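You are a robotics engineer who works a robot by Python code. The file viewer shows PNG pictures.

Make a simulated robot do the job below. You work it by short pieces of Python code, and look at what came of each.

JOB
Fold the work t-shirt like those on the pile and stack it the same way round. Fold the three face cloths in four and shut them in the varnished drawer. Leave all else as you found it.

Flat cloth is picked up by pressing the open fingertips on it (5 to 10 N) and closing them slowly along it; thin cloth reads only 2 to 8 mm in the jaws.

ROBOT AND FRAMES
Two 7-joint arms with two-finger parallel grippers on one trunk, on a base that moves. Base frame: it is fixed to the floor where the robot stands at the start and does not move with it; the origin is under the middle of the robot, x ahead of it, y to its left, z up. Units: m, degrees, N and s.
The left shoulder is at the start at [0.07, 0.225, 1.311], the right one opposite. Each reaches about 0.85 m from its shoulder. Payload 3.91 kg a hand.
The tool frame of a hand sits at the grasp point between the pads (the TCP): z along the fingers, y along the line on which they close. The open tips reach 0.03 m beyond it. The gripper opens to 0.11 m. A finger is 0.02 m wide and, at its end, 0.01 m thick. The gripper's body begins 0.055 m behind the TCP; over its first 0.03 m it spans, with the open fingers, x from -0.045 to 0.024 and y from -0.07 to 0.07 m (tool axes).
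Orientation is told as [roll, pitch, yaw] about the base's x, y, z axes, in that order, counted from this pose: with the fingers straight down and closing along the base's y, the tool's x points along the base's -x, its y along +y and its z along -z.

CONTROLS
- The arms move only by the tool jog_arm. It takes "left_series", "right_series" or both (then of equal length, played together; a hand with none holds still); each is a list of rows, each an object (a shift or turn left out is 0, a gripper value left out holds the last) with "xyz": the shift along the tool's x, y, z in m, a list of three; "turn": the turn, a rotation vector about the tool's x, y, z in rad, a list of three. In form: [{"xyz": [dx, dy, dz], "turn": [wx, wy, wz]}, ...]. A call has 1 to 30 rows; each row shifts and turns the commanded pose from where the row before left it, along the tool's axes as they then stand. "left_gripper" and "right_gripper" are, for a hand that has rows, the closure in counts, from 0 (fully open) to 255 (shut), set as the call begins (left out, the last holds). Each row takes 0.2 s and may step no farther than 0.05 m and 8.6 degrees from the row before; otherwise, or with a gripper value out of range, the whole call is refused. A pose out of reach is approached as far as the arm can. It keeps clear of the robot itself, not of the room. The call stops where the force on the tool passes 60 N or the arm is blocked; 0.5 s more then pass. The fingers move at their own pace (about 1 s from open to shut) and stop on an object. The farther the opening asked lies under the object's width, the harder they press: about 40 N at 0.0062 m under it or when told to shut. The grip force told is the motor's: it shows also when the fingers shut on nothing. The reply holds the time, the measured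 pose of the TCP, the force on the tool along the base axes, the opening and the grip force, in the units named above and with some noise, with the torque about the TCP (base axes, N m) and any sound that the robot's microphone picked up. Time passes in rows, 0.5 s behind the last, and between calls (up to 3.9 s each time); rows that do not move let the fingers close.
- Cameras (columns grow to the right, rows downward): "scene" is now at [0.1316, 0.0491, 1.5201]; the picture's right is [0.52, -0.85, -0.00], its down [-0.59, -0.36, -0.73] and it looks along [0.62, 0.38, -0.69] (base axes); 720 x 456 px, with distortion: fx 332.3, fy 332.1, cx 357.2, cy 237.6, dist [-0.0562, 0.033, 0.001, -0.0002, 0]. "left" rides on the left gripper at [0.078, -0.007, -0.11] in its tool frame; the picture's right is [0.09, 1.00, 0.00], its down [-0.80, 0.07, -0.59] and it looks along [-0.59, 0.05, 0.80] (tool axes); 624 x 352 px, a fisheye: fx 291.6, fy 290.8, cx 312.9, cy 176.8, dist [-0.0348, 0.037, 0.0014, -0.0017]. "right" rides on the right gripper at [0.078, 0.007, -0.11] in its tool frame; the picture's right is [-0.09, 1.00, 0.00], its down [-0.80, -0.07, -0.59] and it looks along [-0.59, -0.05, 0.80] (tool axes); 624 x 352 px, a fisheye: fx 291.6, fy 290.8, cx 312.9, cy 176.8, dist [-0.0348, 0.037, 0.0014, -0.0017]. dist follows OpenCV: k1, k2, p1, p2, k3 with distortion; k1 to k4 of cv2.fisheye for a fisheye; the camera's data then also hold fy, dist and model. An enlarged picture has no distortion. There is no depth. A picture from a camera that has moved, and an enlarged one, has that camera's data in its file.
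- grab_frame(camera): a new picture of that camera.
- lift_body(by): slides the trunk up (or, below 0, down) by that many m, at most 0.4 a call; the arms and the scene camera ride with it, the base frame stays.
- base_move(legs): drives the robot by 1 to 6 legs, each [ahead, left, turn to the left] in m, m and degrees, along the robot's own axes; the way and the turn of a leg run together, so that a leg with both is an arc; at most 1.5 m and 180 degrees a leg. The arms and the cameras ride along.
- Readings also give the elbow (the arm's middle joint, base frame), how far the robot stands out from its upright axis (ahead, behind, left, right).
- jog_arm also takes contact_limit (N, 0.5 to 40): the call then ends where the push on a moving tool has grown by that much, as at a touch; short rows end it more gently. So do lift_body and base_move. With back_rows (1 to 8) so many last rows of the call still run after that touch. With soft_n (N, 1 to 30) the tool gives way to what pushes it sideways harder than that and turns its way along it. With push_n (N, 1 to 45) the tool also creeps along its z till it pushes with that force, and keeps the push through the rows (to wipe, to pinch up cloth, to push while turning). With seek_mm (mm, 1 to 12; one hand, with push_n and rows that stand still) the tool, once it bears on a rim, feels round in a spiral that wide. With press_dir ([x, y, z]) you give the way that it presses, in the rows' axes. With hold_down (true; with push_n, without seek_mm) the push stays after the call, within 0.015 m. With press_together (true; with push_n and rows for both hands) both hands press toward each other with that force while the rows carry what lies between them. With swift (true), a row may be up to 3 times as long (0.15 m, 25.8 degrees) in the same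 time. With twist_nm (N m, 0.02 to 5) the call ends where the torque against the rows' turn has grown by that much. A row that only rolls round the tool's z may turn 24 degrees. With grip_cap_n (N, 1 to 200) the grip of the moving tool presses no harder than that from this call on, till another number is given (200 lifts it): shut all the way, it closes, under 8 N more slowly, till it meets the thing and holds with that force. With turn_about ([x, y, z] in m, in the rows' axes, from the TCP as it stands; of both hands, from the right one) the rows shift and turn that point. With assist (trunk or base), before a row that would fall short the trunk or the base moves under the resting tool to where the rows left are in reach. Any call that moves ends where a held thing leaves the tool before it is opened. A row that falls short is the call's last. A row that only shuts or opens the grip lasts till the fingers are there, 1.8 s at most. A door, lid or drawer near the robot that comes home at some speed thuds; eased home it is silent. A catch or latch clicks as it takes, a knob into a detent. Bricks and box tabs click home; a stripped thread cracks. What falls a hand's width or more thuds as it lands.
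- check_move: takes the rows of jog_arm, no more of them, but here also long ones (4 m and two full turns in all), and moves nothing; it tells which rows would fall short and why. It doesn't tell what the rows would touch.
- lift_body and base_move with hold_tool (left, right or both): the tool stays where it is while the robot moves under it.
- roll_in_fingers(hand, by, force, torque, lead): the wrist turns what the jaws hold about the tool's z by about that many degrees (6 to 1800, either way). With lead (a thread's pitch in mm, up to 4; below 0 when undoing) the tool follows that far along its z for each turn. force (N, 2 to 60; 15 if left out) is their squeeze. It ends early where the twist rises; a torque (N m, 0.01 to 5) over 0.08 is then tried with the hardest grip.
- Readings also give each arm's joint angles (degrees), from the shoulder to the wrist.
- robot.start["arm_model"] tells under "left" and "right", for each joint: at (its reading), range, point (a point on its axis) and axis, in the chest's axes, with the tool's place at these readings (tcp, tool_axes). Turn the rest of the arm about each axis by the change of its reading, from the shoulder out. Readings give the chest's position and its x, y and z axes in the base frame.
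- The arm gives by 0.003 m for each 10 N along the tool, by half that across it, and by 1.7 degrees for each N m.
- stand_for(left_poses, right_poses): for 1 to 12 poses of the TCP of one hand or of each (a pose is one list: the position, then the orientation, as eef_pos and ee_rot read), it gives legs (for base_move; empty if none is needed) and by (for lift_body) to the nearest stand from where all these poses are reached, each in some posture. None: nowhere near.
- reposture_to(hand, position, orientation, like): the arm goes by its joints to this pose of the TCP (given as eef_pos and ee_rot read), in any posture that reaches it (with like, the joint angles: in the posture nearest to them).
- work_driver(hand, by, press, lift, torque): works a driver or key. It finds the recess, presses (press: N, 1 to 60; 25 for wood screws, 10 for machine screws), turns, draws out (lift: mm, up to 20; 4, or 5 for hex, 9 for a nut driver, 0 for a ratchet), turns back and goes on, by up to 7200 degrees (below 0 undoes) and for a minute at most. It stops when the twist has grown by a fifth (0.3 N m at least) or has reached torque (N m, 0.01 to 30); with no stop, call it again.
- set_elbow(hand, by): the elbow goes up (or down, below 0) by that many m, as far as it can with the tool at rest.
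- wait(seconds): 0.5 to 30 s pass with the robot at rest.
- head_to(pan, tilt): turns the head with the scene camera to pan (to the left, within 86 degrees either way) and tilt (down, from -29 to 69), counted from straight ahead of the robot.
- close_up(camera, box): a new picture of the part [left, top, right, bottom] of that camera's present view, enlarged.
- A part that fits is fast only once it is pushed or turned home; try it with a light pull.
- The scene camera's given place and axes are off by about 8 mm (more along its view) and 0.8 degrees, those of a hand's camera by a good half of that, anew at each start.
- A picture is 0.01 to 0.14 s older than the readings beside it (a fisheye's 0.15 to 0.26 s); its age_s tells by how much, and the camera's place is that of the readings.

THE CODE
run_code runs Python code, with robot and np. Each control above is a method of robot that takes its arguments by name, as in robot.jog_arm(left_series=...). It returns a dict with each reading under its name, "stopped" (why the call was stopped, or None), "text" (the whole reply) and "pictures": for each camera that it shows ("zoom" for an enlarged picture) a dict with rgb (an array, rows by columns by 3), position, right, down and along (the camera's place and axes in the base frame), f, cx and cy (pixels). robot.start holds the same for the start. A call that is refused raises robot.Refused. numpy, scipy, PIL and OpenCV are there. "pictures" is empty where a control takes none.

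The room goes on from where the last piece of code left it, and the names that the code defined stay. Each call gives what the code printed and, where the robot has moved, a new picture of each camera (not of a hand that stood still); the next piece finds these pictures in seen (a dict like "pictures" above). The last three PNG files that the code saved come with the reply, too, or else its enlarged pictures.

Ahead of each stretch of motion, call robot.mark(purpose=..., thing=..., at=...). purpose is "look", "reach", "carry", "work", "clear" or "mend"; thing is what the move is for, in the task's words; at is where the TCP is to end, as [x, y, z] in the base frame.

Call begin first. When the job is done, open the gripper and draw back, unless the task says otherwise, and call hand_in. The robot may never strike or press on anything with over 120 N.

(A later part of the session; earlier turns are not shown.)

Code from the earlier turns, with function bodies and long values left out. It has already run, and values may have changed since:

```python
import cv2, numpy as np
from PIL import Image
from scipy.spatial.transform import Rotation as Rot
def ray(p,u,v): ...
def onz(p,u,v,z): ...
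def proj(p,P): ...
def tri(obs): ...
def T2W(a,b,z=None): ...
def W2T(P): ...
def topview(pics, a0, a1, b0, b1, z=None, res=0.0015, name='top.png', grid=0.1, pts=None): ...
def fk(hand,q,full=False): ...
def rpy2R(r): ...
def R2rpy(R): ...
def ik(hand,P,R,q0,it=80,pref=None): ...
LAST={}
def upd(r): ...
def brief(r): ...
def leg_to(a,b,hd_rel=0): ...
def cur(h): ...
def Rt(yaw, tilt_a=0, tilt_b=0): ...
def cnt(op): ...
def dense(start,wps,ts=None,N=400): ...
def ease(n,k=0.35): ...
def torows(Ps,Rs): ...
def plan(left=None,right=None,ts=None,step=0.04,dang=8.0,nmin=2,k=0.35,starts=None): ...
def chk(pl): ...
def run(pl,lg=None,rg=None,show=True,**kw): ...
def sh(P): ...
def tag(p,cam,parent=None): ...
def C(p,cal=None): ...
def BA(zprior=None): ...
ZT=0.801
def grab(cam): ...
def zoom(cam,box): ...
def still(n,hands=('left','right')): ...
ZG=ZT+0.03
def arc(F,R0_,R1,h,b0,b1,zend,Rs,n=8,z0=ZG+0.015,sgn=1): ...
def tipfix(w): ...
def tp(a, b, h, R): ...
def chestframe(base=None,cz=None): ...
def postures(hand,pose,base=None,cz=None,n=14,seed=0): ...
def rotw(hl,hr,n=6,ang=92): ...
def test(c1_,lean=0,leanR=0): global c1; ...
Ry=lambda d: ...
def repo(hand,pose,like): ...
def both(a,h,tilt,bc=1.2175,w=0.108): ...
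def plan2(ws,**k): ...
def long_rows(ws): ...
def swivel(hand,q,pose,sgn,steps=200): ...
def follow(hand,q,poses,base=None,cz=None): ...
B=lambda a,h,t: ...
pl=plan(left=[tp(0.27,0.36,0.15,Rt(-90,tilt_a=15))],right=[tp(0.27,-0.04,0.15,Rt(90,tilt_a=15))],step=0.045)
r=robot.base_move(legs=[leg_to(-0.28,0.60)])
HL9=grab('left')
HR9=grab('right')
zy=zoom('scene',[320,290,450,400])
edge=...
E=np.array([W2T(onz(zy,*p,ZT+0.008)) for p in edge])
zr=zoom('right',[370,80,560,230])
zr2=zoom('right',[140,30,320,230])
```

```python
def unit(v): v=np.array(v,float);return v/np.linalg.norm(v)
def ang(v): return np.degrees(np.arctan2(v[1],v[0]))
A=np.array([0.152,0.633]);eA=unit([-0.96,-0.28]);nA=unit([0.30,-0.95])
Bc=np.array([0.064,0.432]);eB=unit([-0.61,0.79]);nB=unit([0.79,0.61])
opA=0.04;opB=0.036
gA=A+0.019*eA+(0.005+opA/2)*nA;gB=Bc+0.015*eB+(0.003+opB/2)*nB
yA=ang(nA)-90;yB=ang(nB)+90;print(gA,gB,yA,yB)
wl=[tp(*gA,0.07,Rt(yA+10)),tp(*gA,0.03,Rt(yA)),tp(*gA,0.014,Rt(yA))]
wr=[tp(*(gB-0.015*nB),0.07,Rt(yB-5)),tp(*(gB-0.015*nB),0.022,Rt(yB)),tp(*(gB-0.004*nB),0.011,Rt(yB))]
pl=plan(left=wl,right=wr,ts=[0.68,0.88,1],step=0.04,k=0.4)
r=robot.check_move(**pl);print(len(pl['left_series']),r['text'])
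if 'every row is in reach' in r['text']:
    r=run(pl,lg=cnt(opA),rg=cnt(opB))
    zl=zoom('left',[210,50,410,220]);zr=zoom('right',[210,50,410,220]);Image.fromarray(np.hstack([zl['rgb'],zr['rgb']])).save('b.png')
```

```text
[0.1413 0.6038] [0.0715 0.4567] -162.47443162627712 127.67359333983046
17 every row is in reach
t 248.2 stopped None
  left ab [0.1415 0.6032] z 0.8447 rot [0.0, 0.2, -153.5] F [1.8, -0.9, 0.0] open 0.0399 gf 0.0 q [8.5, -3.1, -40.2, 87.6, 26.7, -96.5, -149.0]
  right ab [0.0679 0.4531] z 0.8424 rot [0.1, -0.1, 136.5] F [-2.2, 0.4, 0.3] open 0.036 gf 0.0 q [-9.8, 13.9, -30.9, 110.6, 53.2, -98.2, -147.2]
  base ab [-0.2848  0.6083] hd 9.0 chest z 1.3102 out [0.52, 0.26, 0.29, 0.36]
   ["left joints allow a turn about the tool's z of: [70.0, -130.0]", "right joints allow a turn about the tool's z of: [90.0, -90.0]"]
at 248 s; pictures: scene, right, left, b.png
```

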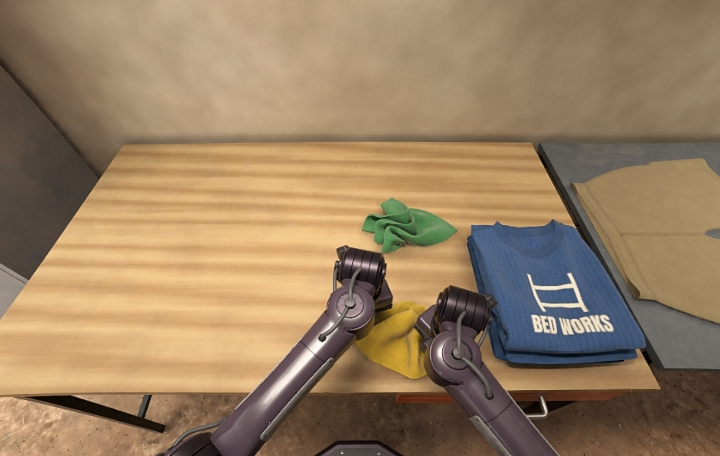

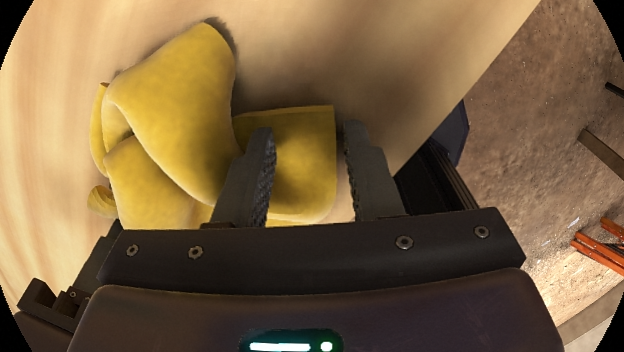

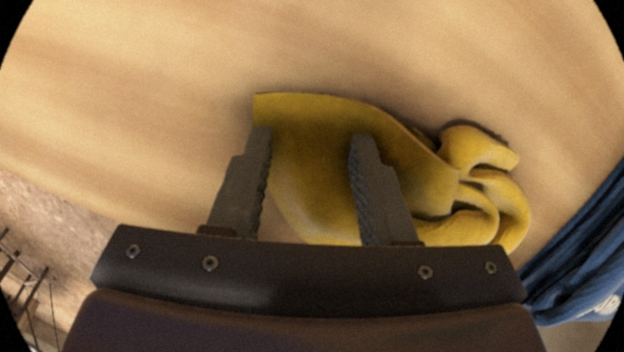

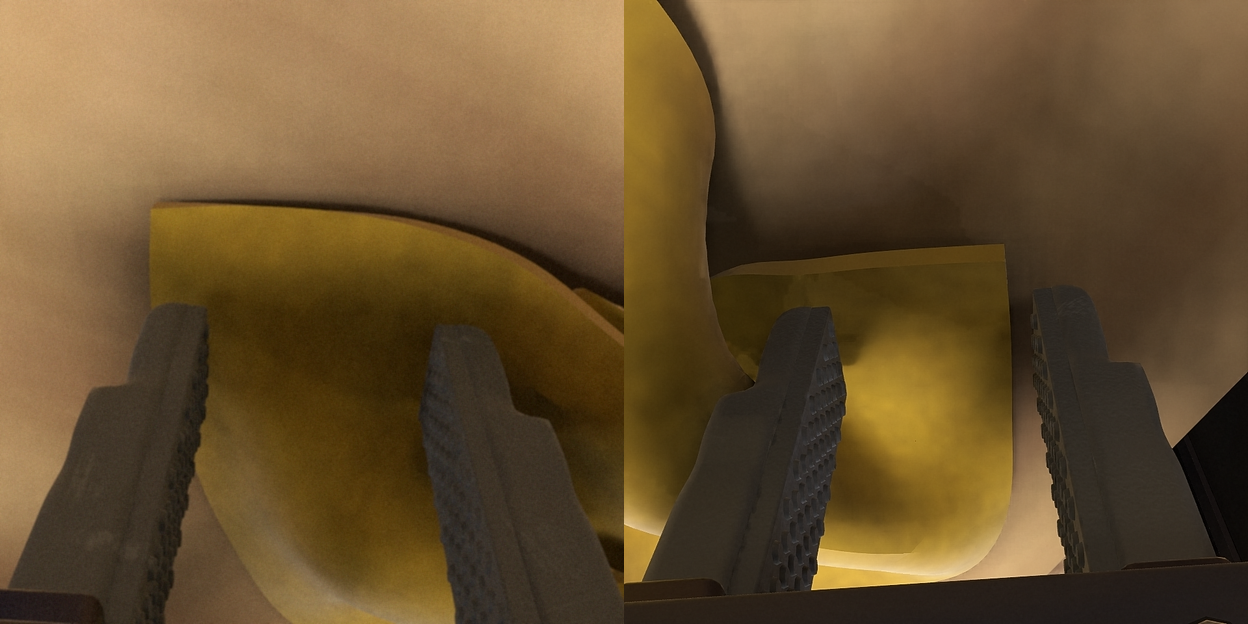

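```python
r=run(plan(left=[tp(*gA,0.005,Rt(yA))],right=[tp(*(gB+0.003*nB),0.005,Rt(yB))],nmin=2),show=False)
robot.mark(purpose="work", thing="yellow face cloth: pinch two corners", at=T2W(*gA,ZG).tolist())
r=run(still(4),push_n=8)
r=run(still(10),lg=255,rg=255,push_n=8,grip_cap_n=7)
def jaws(box=[210,50,410,220],hands=('left','right')):
    Image.fromarray(np.hstack([zoom(h,box)['rgb'] for h in hands])).save('b.png')
jaws()
```

```text
t 250.2 stopped None
  left ab [0.1414 0.6035] z 0.8378 rot [0.5, -0.2, -153.6] F [-0.5, 0.5, 8.4] open 0.0399 gf 0.1 q [7.8, -4.0, -38.6, 86.3, 25.9, -95.1, -149.8]
  right ab [0.0739 0.4591] z 0.8334 rot [-0.2, 0.0, 136.5] F [-1.3, -0.5, 8.6] open 0.036 gf 0.0 q [-9.3, 11.3, -30.0, 107.7, 52.5, -96.2, -148.1]
  base ab [-0.2848  0.6083] hd 9.0 chest z 1.3104 out [0.52, 0.26, 0.29, 0.34]
   ["left joints allow a turn about the tool's z of: [80.0, -90.0]", "right joints allow a turn about the tool's z of: [100.0, -100.0]"]
t 254.9 stopped None
  left ab [0.1417 0.603 ] z 0.8357 rot [0.6, 0.1, -153.8] F [3.0, -2.2, 8.5] open 0.0092 gf 5.8 q [7.6, -4.0, -38.7, 86.3, 25.4, -94.5, -149.5]
  right ab [0.0735 0.4591] z 0.834 rot [-0.3, 0.3, 137.0] F [-0.7, 0.0, 6.3] open 0.0053 gf 9.6 q [-9.5, 11.6, -30.2, 108.2, 51.8, -96.0, -147.7]
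  base ab [-0.2848  0.6083] hd 9.0 chest z 1.3102 out [0.52, 0.26, 0.29, 0.34]
   ["left joints allow a turn about the tool's z of: [80.0, -80.0]", "right joints allow a turn about the tool's z of: [100.0, -100.0]"]
at 255 s; pictures: scene, right, left, b.png
```

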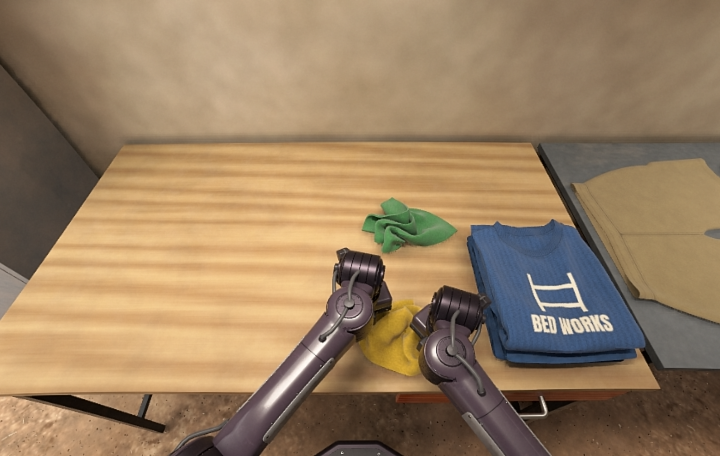

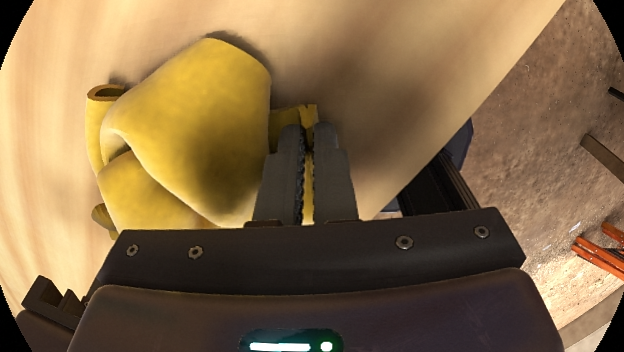

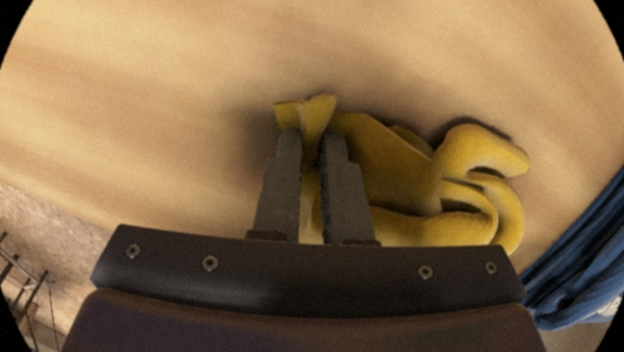

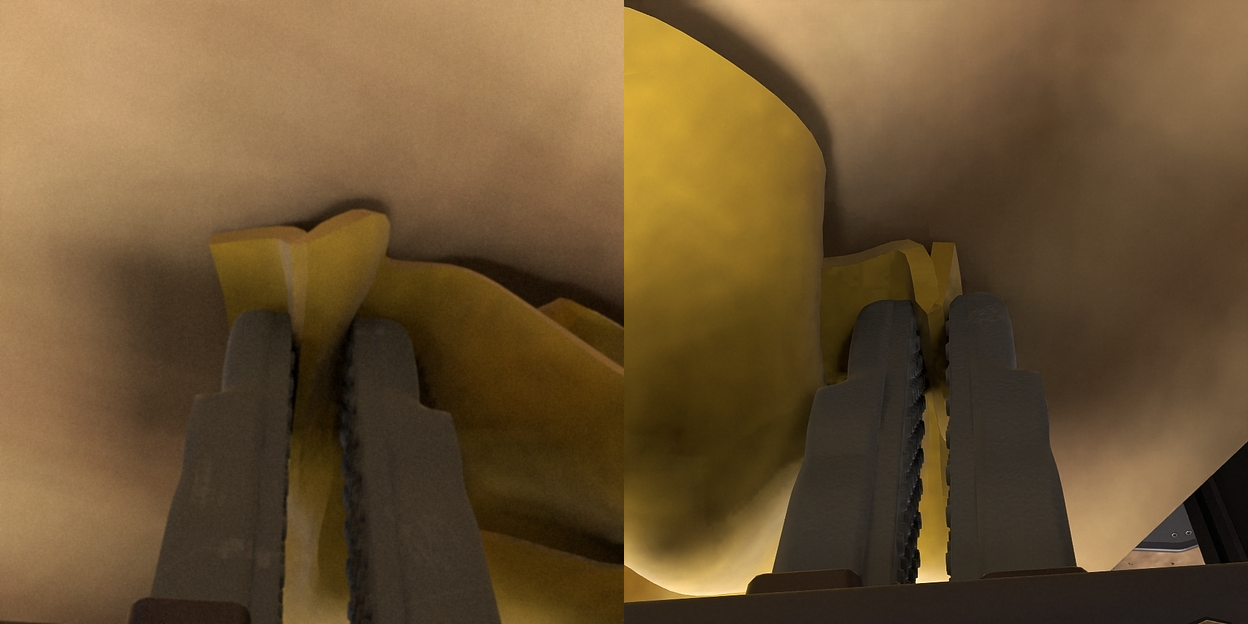

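```python
robot.mark(purpose="work", thing="yellow face cloth: lift and spread it", at=T2W(0.22,0.73,ZT+0.32).tolist())
wl=[tp(0.143,0.615,0.05,Rt(-150,tilt_a=3)),tp(0.17,0.68,0.16,Rt(-110,tilt_a=18))]
wr=[tp(0.085,0.462,0.05,Rt(120,tilt_a=3)),tp(0.16,0.475,0.16,Rt(100,tilt_a=18))]
pl=plan(left=wl,right=wr,step=0.025,k=0.5)
pl={k:[dict(xyz=[0,0,0])]*2+v for k,v in pl.items()}
r=robot.check_move(**pl);print(len(pl['left_series']),r['text'])
if 'every row is in reach' in r['text']:
    r=run(pl,lg=255,rg=255,grip_cap_n=25)
    zs=zoom('scene',[270,220,470,380]);Image.fromarray(zs['rgb']).save('a.png');jaws([170,10,450,230])
```

```text
13 every row is in reach
t 258.0 stopped None
  left ab [0.1612 0.6804] z 0.9861 rot [16.1, 6.4, -100.2] F [0.3, -2.2, -0.8] open 0.0059 gf 24.1 q [18.8, 19.1, -51.2, 116.1, 46.7, -107.4, -103.1]
  right ab [0.152  0.4749] z 0.986 rot [-17.5, 2.9, 108.3] F [-2.7, 1.0, 0.1] open 0.0043 gf 22.8 q [11.9, 25.6, -43.7, 122.3, 55.3, -106.8, -105.8]
  base ab [-0.2848  0.6083] hd 9.0 chest z 1.3096 out [0.48, 0.26, 0.38, 0.42]
   ["left joints allow a turn about the tool's z of: [110.0, -50.0]", "right joints allow a turn about the tool's z of: [50.0, -110.0]"]
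at 258 s; pictures: scene, right, left, a.png, b.png
```

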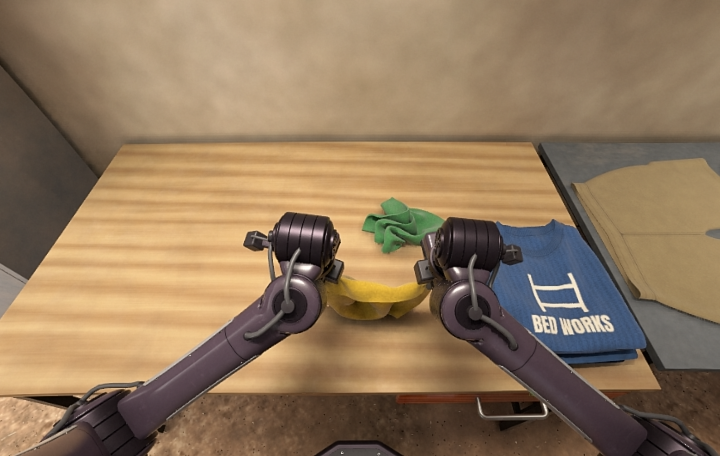

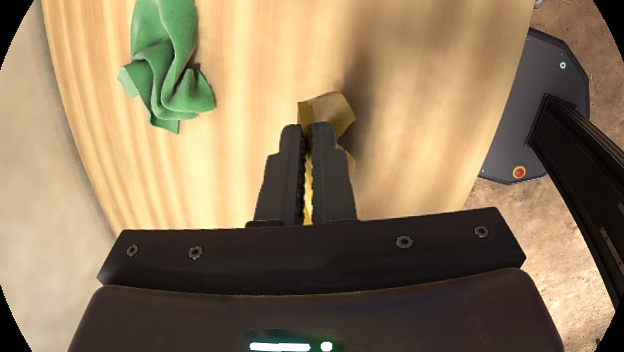

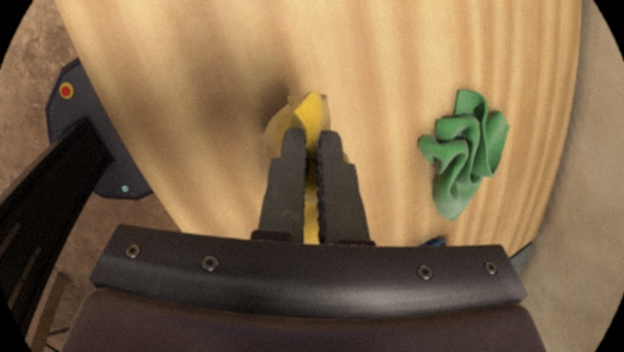

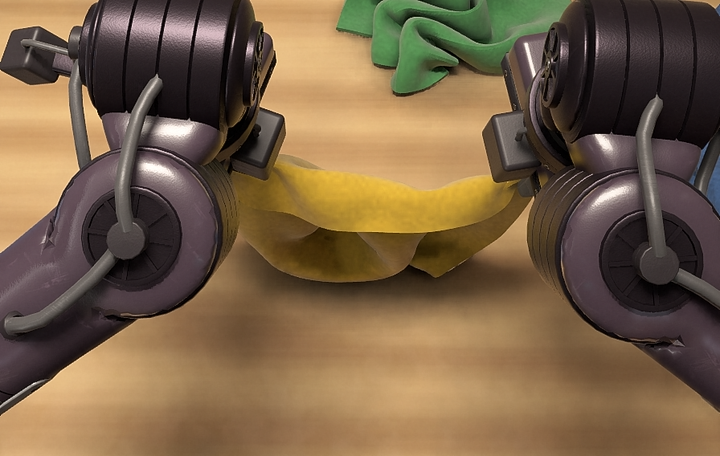

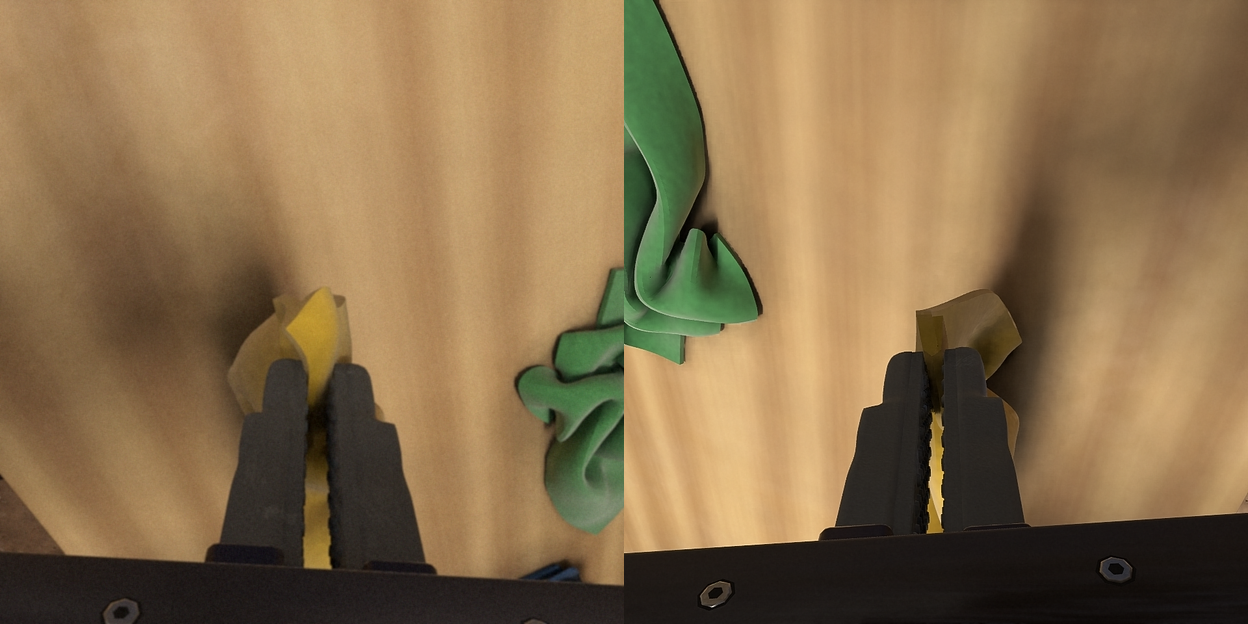

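```python
def bothw(a,h,tilt,bc,w,yl=-90,yr=90): return tp(a,bc+w,h,Rt(yl,tilt_a=tilt)),tp(a,bc-w,h,Rt(yr,tilt_a=tilt))
pl=plan2([bothw(0.22,0.24,32,0.60,0.118),bothw(0.26,0.32,42,0.61,0.123)],step=0.025,k=0.5)
r=robot.check_move(**pl);print(len(pl['left_series']),r['text'])
if 'every row is in reach' in r['text']:
    r=run(pl)
    zs=zoom('scene',[270,150,470,330]);Image.fromarray(zs['rgb']).save('a.png');jaws([200,10,480,230])
```

```text
11 every row is in reach
t 261.0 stopped None
  left ab [0.2389 0.7311] z 1.1436 rot [42.2, -0.6, -81.2] F [4.4, -9.9, -2.1] open 0.0059 gf 23.6 q [32.3, 25.7, -45.1, 124.9, 51.0, -103.6, -90.2]
  right ab [0.2405 0.4909] z 1.1444 rot [-41.9, -0.5, 99.4] F [-5.0, 9.9, 0.4] open 0.0043 gf 22.3 q [32.7, 25.4, -45.1, 124.5, 50.7, -104.2, -90.0]
  base ab [-0.2848  0.6083] hd 9.0 chest z 1.3096 out [0.55, 0.26, 0.42, 0.42]
   ["left joints allow a turn about the tool's z of: [130.0, -40.0]", "right joints allow a turn about the tool's z of: [30.0, -130.0]"]
at 262 s; pictures: scene, right, left, a.png, b.png
```

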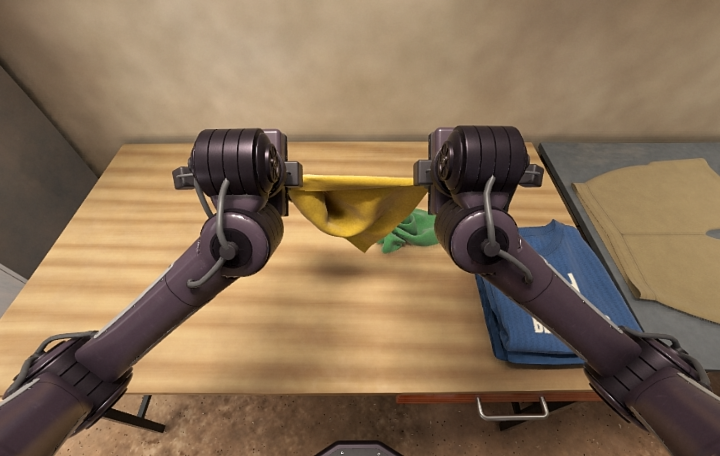

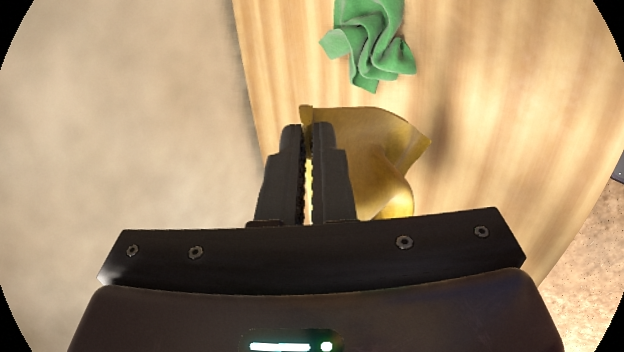

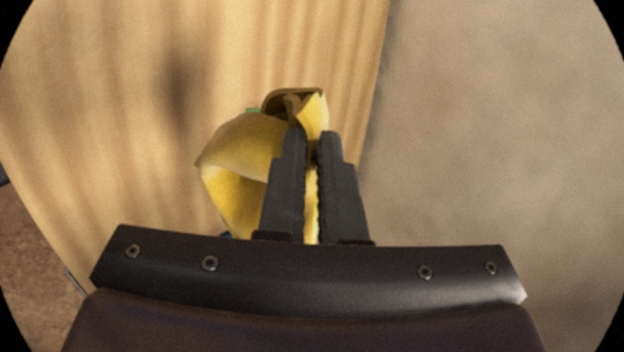

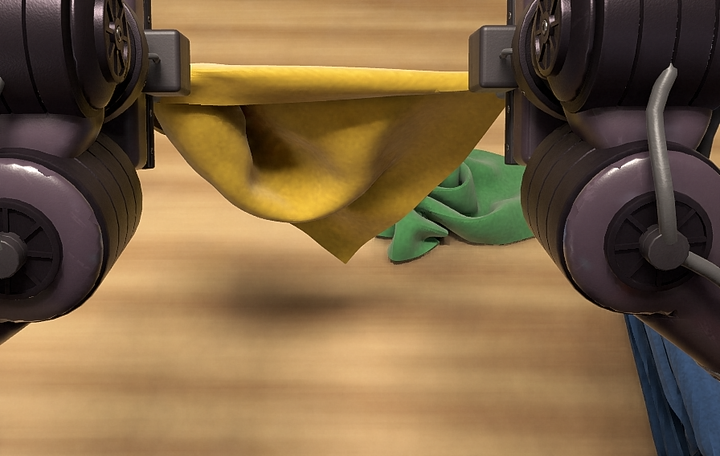

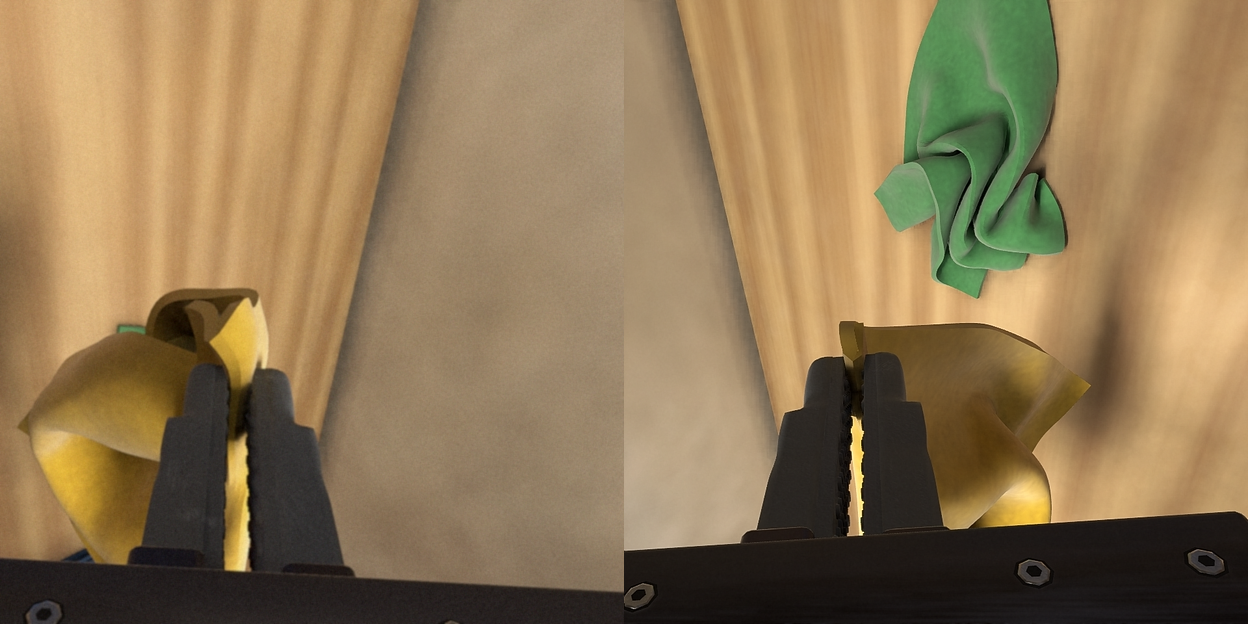

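```python
robot.mark(purpose="mend", thing="yellow face cloth: free the second corner caught in the left hand", at=T2W(0.26,1.08,ZT+0.33).tolist())
r=run(plan2([bothw(0.26,0.33,42,0.61,0.108)],nmin=2),show=False)
r=upd(robot.base_move(legs=[leg_to(-0.285,0.98)]))
Pl,Rl=cur('left');Pr,Rr=cur('right');bc=W2T(Pl)[1]-0.108
pl=plan(left=[tp(0.26,bc+0.11,0.335,Rt(-90,tilt_a=42)),tp(0.23,bc+0.27,0.30,Rt(-90,tilt_a=42))],right=[tp(0.26,bc-0.108,0.335,Rt(90,tilt_a=42)),tp(0.28,bc-0.08,0.41,Rt(90,tilt_a=50))],ts=[0.35,1],step=0.035,nmin=10)
r=robot.check_move(**pl);print(len(pl['left_series']),r['text'])
if 'every row is in reach' in r['text']:
    r=run(pl,lg=cnt(0.04))
    zs=zoom('scene',[300,100,500,300]);Image.fromarray(zs['rgb']).save('a.png');jaws([200,10,520,230],('right',))
```

```text
10 every row is in reach
t 269.9 stopped None
  left ab [0.2101 1.2573] z 1.123 rot [41.9, -0.2, -80.9] F [2.0, -1.6, -3.5] open 0.0399 gf 0.0 q [10.0, 20.7, -12.0, 131.7, 63.7, -101.8, -131.5]
  right ab [0.2572 0.9068] z 1.2306 rot [-50.0, 0.3, 98.9] F [-3.3, 1.5, 1.6] open 0.004 gf 22.3 q [49.4, 22.4, -51.2, 121.4, 45.2, -108.4, -80.3]
  base ab [-0.2812  0.9826] hd 9.0 chest z 1.3094 out [0.57, 0.26, 0.39, 0.4]
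   ["left joints allow a turn about the tool's z of: [70.0, -70.0]", "right joints allow a turn about the tool's z of: [20.0, -130.0]"]
at 271 s; pictures: scene, right, left, a.png, b.png
```

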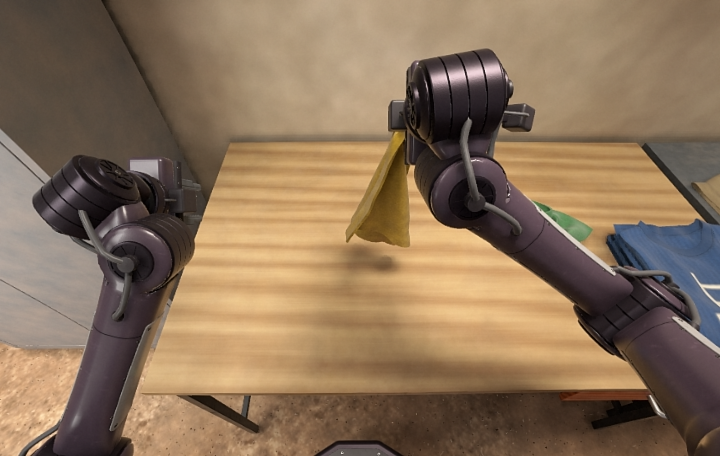

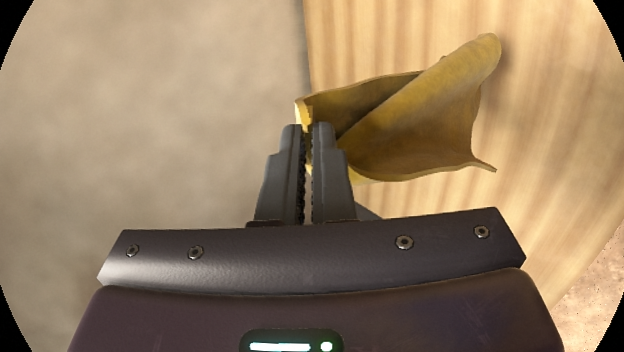

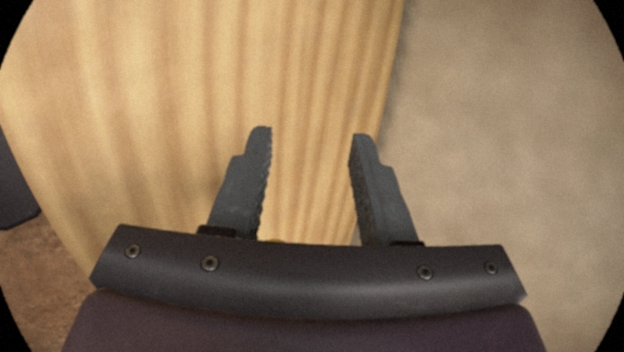

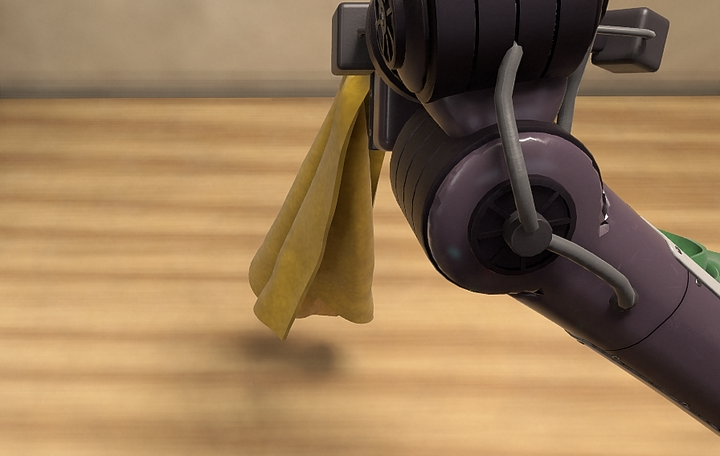

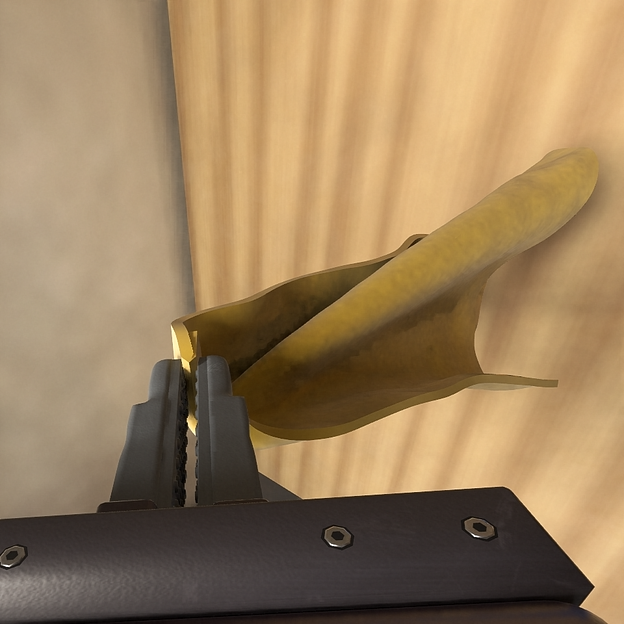

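```python
zs=zoom('scene',[330,170,430,260]);zr=zoom('right',[400,110,520,220]);S9=grab('scene')
Image.fromarray(zs['rgb']).save('a.png');Image.fromarray(zr['rgb']).save('b.png')
```

```text
at 276 s; pictures: a.png, b.png
```

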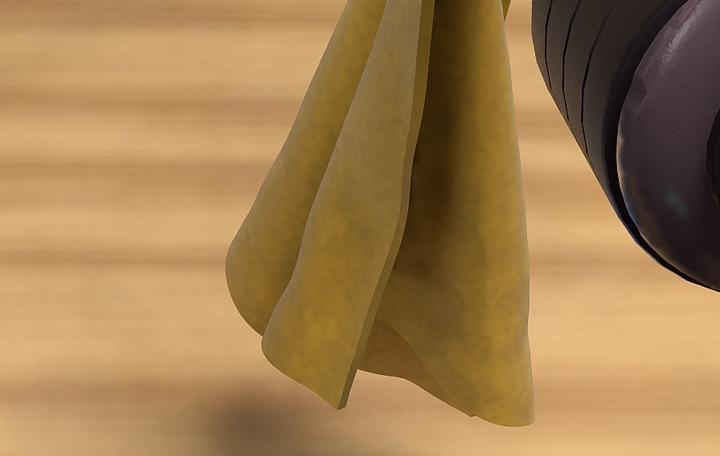

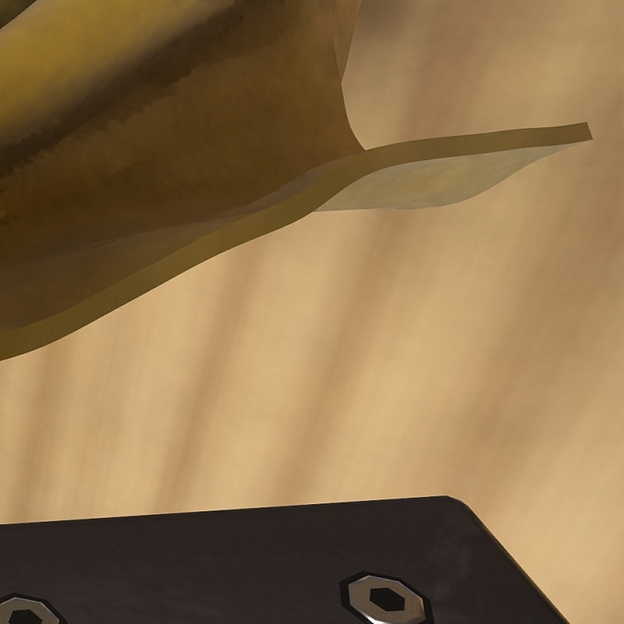

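```python
def T3(P): return np.r_[W2T(P),P[2]-ZT]
def tri3(*o):
    P,e=tri(list(o));print('  ',T3(P),'err',np.round(e,4));return P
def oncurve(p,uv,q,poly):
    # 3D point on the ray (p,uv) that falls on the polyline seen in q
    best=None
    poly=np.array(poly,float)
    for i in range(len(poly)-1):
        for t in np.linspace(0,1,25):
            w=poly[i]+(poly[i+1]-poly[i])*t;P,e=tri([(p,*uv),(q,*w)])
            if best is None or e[0]<best[1]:best=(P,e[0])
    print('  ',T3(best[0]),'err',round(best[1],4));return best[0]
PA=tri3((zs,341,408),(zr,590,131))
poly=[(590,131),(480,141),(370,158),(310,205),(200,255),(30,340)]
P1=oncurve(zs,(368,320),zr,poly);P2=oncurve(zs,(398,230),zr,poly);P3=oncurve(zs,(420,100),zr,poly)
P4=oncurve(zs,(270,358),zr,[(590,141),(520,172),(470,198),(430,208),(320,211)])
Pr,Rr=cur('right');print('tips',T3(Pr+Rr[:,2]*0.03),np.linalg.norm(PA-Pr-Rr[:,2]*0.025))
```

```text
[0.215  0.9524 0.1848] err [0.0002 0.0002]
   [0.2263 0.9441 0.2242] err 0.0
   [0.2343 0.9357 0.2645] err 0.0001
   [0.2372 0.9328 0.324 ] err 0.0001
   [0.2375 0.9789 0.1864] err 0.0001
tips [0.2802 0.9066 0.4103] 0.24119938379636832
at 276 s; pictures: none, as the robot has not moved
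```

```python
RA=Rt(0,tilt_a=75);zA=RA[:,2]
gtip=np.array([0.240,0.962,0.203])
def tpo(t,R,back=0): P=tp(*t,R);return (P[0]-back*R[:,2],R)
wl=[tp(0.16,1.10,0.26,Rt(-45,tilt_a=62)),tpo(gtip,RA,0.06)]
pl=plan(left=wl,step=0.04,k=0.5)
full={'left_series':pl['left_series']+[dict(xyz=[0,0,0.03])]*2}
r=robot.check_move(**full);print(len(pl['left_series']),r['text'])
if 'every row is in reach' in r['text']:
    robot.mark(purpose="reach", thing="yellow face cloth: the hanging corner", at=tpo(gtip,RA)[0].tolist())
    r=run(pl,lg=cnt(0.055))
    zs=zoom('scene',[300,170,430,290]);zl=zoom('left',[200,20,440,230]);Image.fromarray(zs['rgb']).save('a.png');Image.fromarray(zl['rgb']).save('b.png')
```

```text
18 left hand would fall short: row 8, 9, 10, 11, 12, 13, 14, 16 (row 8: the arm would meet the robot's body; short by 0.017 m and 5.0 degrees; another posture of the arm reaches the last pose; with assist the robot looks for a place from which the rows are in reach)
at 279 s; pictures: scene
```

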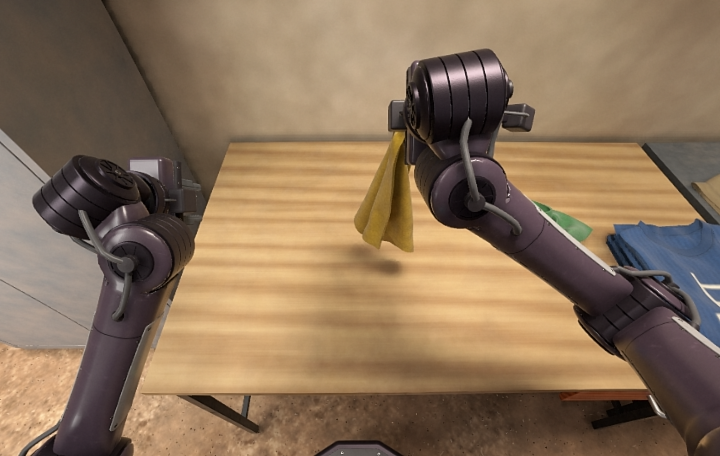

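```python
ims=[]
upd(robot.wait(seconds=4))
for i in range(4):
    ims.append(cv2.resize(zoom('scene',[320,170,440,270])['rgb'],None,fx=0.5,fy=0.5));r=upd(robot.wait(seconds=0.6));print(r['time_s'])
Image.fromarray(np.vstack([np.hstack(ims[:2]),np.hstack(ims[2:])])).save('a.png')
```

```text
283.9
284.5
285.1
285.7
at 286 s; pictures: scene, a.png
```

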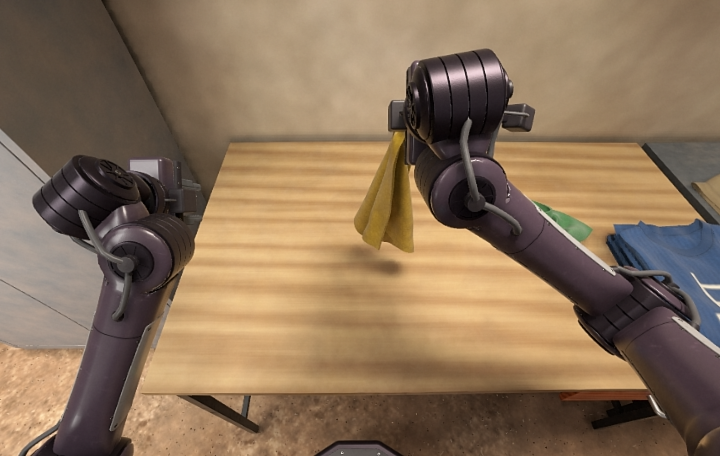

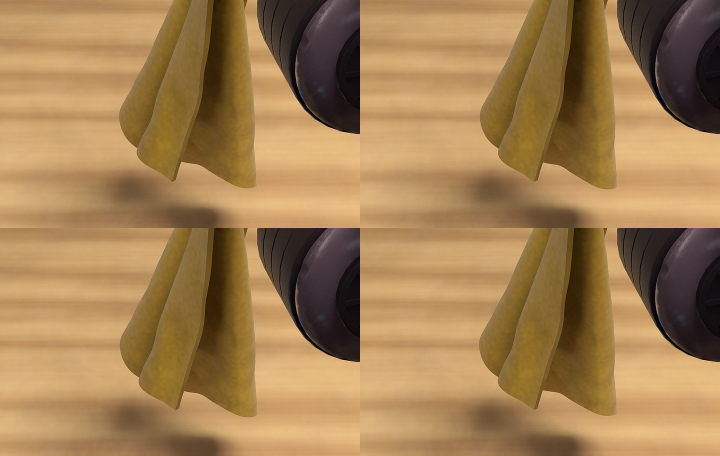

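```python
Rz=lambda d:Rot.from_euler('z',d,degrees=True).as_matrix()
def opt(ta,tb,dyaw,app,tilt=75):
    RRn=Rz(dyaw)@Rt(90,tilt_a=50);rel=Rz(dyaw)[:2,:2]@np.array([-0.040,0.055])
    g=np.r_[np.array([ta,tb])+rel,0.203];RA=Rz(app)@Rt(0,tilt_a=tilt)
    wl=[tp(0.19,1.19,0.26,Rz(app/2)@Rt(-45,tilt_a=62)),tpo(g,RA,0.07)];wr=[tp((0.28+ta)/2,(0.907+tb)/2,0.41,Rz(dyaw/2)@Rt(90,tilt_a=50)),tp(ta,tb,0.41,RRn)]
    pl=plan(left=wl,right=wr,ts=[0.5,1],step=0.04,k=0.6)
    full={'left_series':pl['left_series']+[dict(xyz=[0,0,0.035])]*2,'right_series':pl['right_series']+[dict(xyz=[0,0,0])]*2}
    print((ta,tb,dyaw,app),len(pl['left_series']),robot.check_move(**full)['text']);return pl,g,RA
o1=opt(0.33,1.0,-15,0);o2=opt(0.33,0.98,-30,-15);o3=opt(0.35,1.02,0,5)
```

```text
(0.33, 1.0, -15, 0) 20 left hand would fall short: row 7, 8, 9, 10, 11, 12, 13, 14, 15, 16, 17, 18, 19, 20, 21, 22 (row 7: the arm would meet the robot's body; short by 0.006 m and 3.0 degrees; another posture of the arm reaches the last pose; with assist the robot looks for a place from which the rows are in reach)
(0.33, 0.98, -30, -15) 18 left hand would fall short: row 7, 8, 9, 10, 11, 12, 13, 14, 15, 16, 17, 18, 19, 20 (row 7: the arm would meet the robot's body; short by 0.014 m and 7.0 degrees; another posture of the arm reaches the last pose; with assist the robot looks for a place from which the rows are in reach)
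right hand would fall short: row 11, 12, 13, 14, 15, 16 (row 11: the arm would meet the robot's body; short by 0.005 m and 2.0 degrees; another posture of the arm reaches the last pose; with assist the robot looks for a place from which the rows are in reach)
(0.35, 1.02, 0, 5) 20 left hand would fall short: row 7, 8, 9, 10, 11, 12, 13, 14, 15, 16, 17, 18, 19, 20, 21, 22 (row 7: the arm would meet the robot's body; short by 0.006 m and 3.0 degrees; another posture of the arm reaches the last pose; with assist the robot looks for a place from which the rows are in reach)
at 286 s; pictures: scene
```

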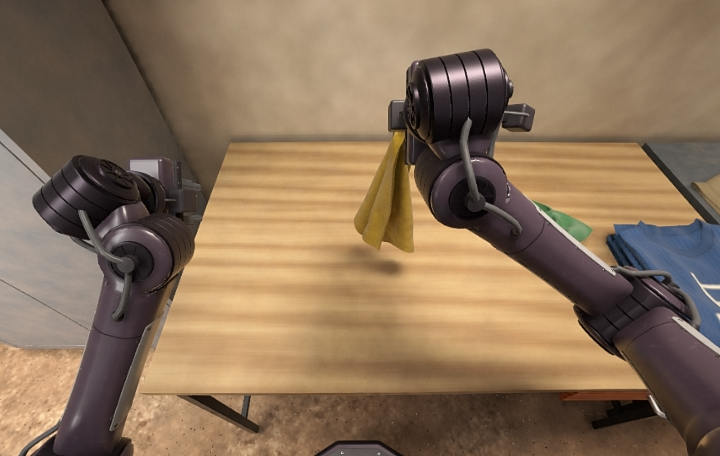

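```python
def opt(ta,tb,dyaw,app,tilt=75,roll=0):
    RRn=Rz(dyaw)@Rt(90,tilt_a=50);rel=Rz(dyaw)[:2,:2]@np.array([-0.040,0.055])
    g=np.r_[np.array([ta,tb])+rel,0.203];RA=Rz(app)@Rt(roll,tilt_a=tilt)
    wl=[tp(0.25,1.20,0.20,Rz(app/2)@Rt(-70,tilt_a=75)),tpo(g,RA,0.07)];wr=[tp((0.28+ta)/2,(0.907+tb)/2,0.41,Rz(dyaw/2)@Rt(90,tilt_a=50)),tp(ta,tb,0.41,RRn)]
    pl=plan(left=wl,right=wr,ts=[0.4,1],step=0.04,k=0.5)
    full={'left_series':pl['left_series']+[dict(xyz=[0,0,0.035])]*2,'right_series':pl['right_series']+[dict(xyz=[0,0,0])]*2}
    print((ta,tb,dyaw,app),len(pl['left_series']),robot.check_move(**full)['text']);postures('left',tpo(g,RA),n=6);return pl,g,RA
o0=opt(0.28,0.907,0,0);o1=opt(0.33,0.98,-10,0,85)
```

```text
(0.28, 0.907, 0, 0) 22 left hand would fall short: row 4, 5, 6, 7, 8, 9, 10 (row 4: the arm would meet the robot's body; short by 0.012 m and 3.0 degrees; another posture of the arm reaches the last pose; with assist the robot looks for a place from which the rows are in reach)
    left [ -9.  -8. -48. 104.  51. -15. -19.] margin 15 elbow [ 0.03  0.17 -0.29]
    left [  7.   5. -65. 102.  68. -27.  -7.] margin 16 elbow [ 0.11  0.23 -0.3 ]
    left [  86.    7. -137.  106.   38.  -94.   99.] margin 10 elbow [ 0.36  0.24 -0.03]
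    left [  85.   10. -130.  107.   11.  -93.  118.] margin 17 elbow [ 0.36  0.26 -0.04]
(0.33, 0.98, -10, 0) 22 left hand would fall short: row 4, 5, 6, 7, 8, 9, 10, 11, 12, 13, 14, 15, 16, 17, 18, 19, 20, 21, 22, 23, 24 (row 4: the arm would meet the robot's body; short by 0.011 m and 3.0 degrees; another posture of the arm reaches the last pose; with assist the robot looks for a place from which the rows are in reach)
    left [-10.  -6. -29. 102.  28.  -6. -11.] margin 17 elbow [ 0.03  0.18 -0.3 ]
    left [  4.  12. -50. 100.  49. -15.   5.] margin 35 elbow [ 0.1   0.27 -0.29]
    left [ 29.  25. -82.  96.  70. -33.  22.] margin 14 elbow [ 0.21  0.33 -0.24]
at 286 s; pictures: scene
```

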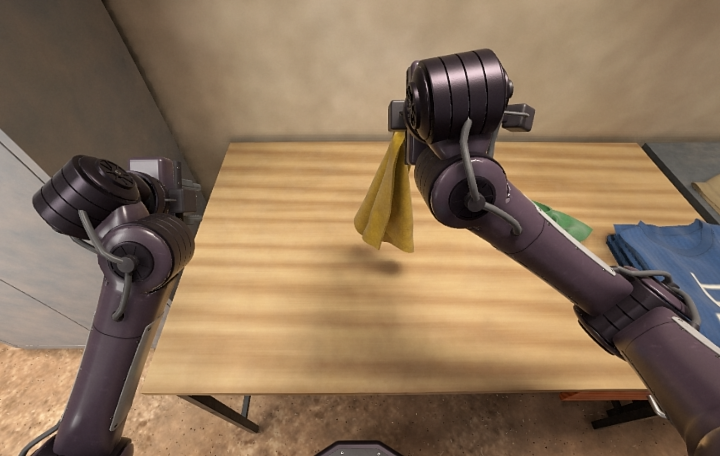

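```python
RA=Rt(0,tilt_a=75);gtip=np.array([0.240,0.962,0.203])
for via,yw,tl,az in[((0.2,1.25,0.2),-30,75,0),((0.15,1.2,0.2),-80,80,15),((0.2,1.18,0.2),-60,70,-25),((0.15,1.15,0.22),-45,75,-30),((0.25,1.25,0.2),-10,60,-20)]:
    pl=plan(left=[tp(*via,Rz(az)@Rt(yw,tilt_a=tl)),tpo(gtip,RA,0.065)],step=0.045,k=0.4)
    t=robot.check_move(left_series=pl['left_series']+[dict(xyz=[0,0,0.033])]*2)['text'];print(via,yw,tl,az,len(pl['left_series']),t[:150])
    if 'every row' in t:break
```

```text
(0.2, 1.25, 0.2) -30 75 0 22 left hand would fall short: row 4, 5, 6, 7, 8, 9, 10, 11, 12, 14, 15, 16, 17, 18, 19, 20, 21, 22, 23, 24 (row 4: the arm would meet the robot's body; 
(0.15, 1.2, 0.2) -80 80 15 22 left hand would fall short: row 3, 8, 15, 16 (row 3: the arm would meet the robot's body; short by 0.007 m and 1.0 degrees; another posture of the arm
(0.2, 1.18, 0.2) -60 70 -25 20 left hand would fall short: row 3, 4, 5, 6, 7, 8, 9, 10, 11, 12, 13, 14, 15, 16, 17, 18, 19, 20, 21, 22 (row 3: the arm would meet the robot's body; s
(0.15, 1.15, 0.22) -45 75 -30 20 left hand would fall short: row 4, 5, 6, 7, 8, 9, 10, 11, 12, 13, 14, 15, 16, 17, 18, 19, 20, 21, 22 (row 4: the arm would meet the robot's body; shor
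(0.25, 1.25, 0.2) -10 60 -20 23 left hand would fall short: row 6, 7, 8, 9, 10, 11, 12, 13, 14, 15, 16, 17, 18, 19, 20, 21, 22, 23, 24, 25 (row 6: the arm would meet the robot's body
at 286 s; pictures: scene
```

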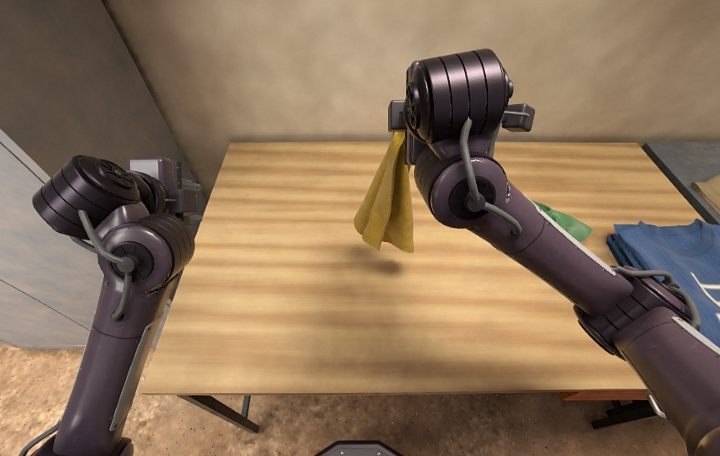

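```python
def ikq(hand,pose,like,base=None,cz=None):
    c,Rc=chestframe(base,cz);return ik(hand,Rc.T@(pose[0]-c),Rc.T@pose[1],like,it=14)
def jpath(hand,q1,n=8):
    q0=np.array(LAST[hand+'_joint angles']);c,Rc=chestframe()
    for t in np.linspace(0,1,n):
        P,R,pts,_=fk(hand,q0+(q1-q0)*t,True);print('  ',round(t,2),'tip',T3(c+Rc@(P+R[:,2]*0.03)),'elbow',pts[3].round(2))
pre=tpo(gtip,RA,0.075)
q1,e,er=ikq('left',pre,[8,18,-75,112,72,-35,0]);print(q1.round(0),e,er);jpath('left',q1)
```

```text
[  6.   7. -77. 111.  83. -25. -15.] 0.00013965799465032777 0.0324800320422431
   0.0 tip [0.227  1.2559 0.3021] elbow [ 0.14  0.33 -0.27]
   0.14 tip [0.2431 1.22   0.2759] elbow [ 0.13  0.31 -0.28]
   0.29 tip [0.2512 1.1803 0.2526] elbow [ 0.13  0.3  -0.28]
   0.43 tip [0.2509 1.1378 0.2338] elbow [ 0.12  0.29 -0.29]
   0.57 tip [0.2424 1.0937 0.2205] elbow [ 0.12  0.28 -0.29]
   0.71 tip [0.2257 1.049  0.2139] elbow [ 0.12  0.26 -0.29]
   0.86 tip [0.2008 1.0046 0.2145] elbow [ 0.11  0.25 -0.3 ]
   1.0 tip [0.1676 0.9619 0.2225] elbow [ 0.1   0.24 -0.3 ]
at 286 s; pictures: none, as the robot has not moved
```

```python
RA=Rz(-6)@Rt(0,tilt_a=75);pre=tpo(gtip,RA,0.07)
robot.mark(purpose="reach", thing="yellow face cloth: the hanging corner", at=tpo(gtip,RA)[0].tolist())
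q1,e,er=ikq('left',pre,[8,14,-75,112,75,-30,-8]);print(q1.round(0))
r=robot.reposture_to(hand='left',position=pre[0].round(4).tolist(),orientation=R2rpy(pre[1]).round(2).tolist(),like=[float(x) for x in q1]);brief(r)
zs=zoom('scene',[320,170,440,290]);zl=zoom('left',[220,60,420,230]);zr=zoom('right',[400,110,520,220]);Image.fromarray(zs['rgb']).save('a.png');Image.fromarray(np.hstack([zl['rgb'],zr['rgb']])).save('b.png')
print(proj(zs,PA),proj(zl,PA),proj(zr,PA))
```

```text
[  8.  15. -77. 116.  76. -29. -10.]
t 289.2 stopped None
  left ab [0.1442 0.9723] z 1.0304 rot [-0.4, -74.7, 3.5] F [1.8, -2.0, -4.3] open 0.0399 gf 0.1 q [4.5, 13.8, -74.1, 116.6, 73.8, -27.4, -11.7]
  right ab [0.257  0.9058] z 1.2305 rot [-50.0, 0.3, 98.9] F [-3.2, 0.7, 2.0] open 0.004 gf 22.4 q [49.3, 22.4, -51.2, 121.3, 45.2, -108.4, -80.4]
  base ab [-0.2812  0.9826] hd 9.0 chest z 1.3094 out [0.57, 0.26, 0.34, 0.4]
[[344.1399 305.834 ]] [[237.4534  99.0112]] [[587.1642 134.6212]]
at 289 s; pictures: scene, left, a.png, b.png
```

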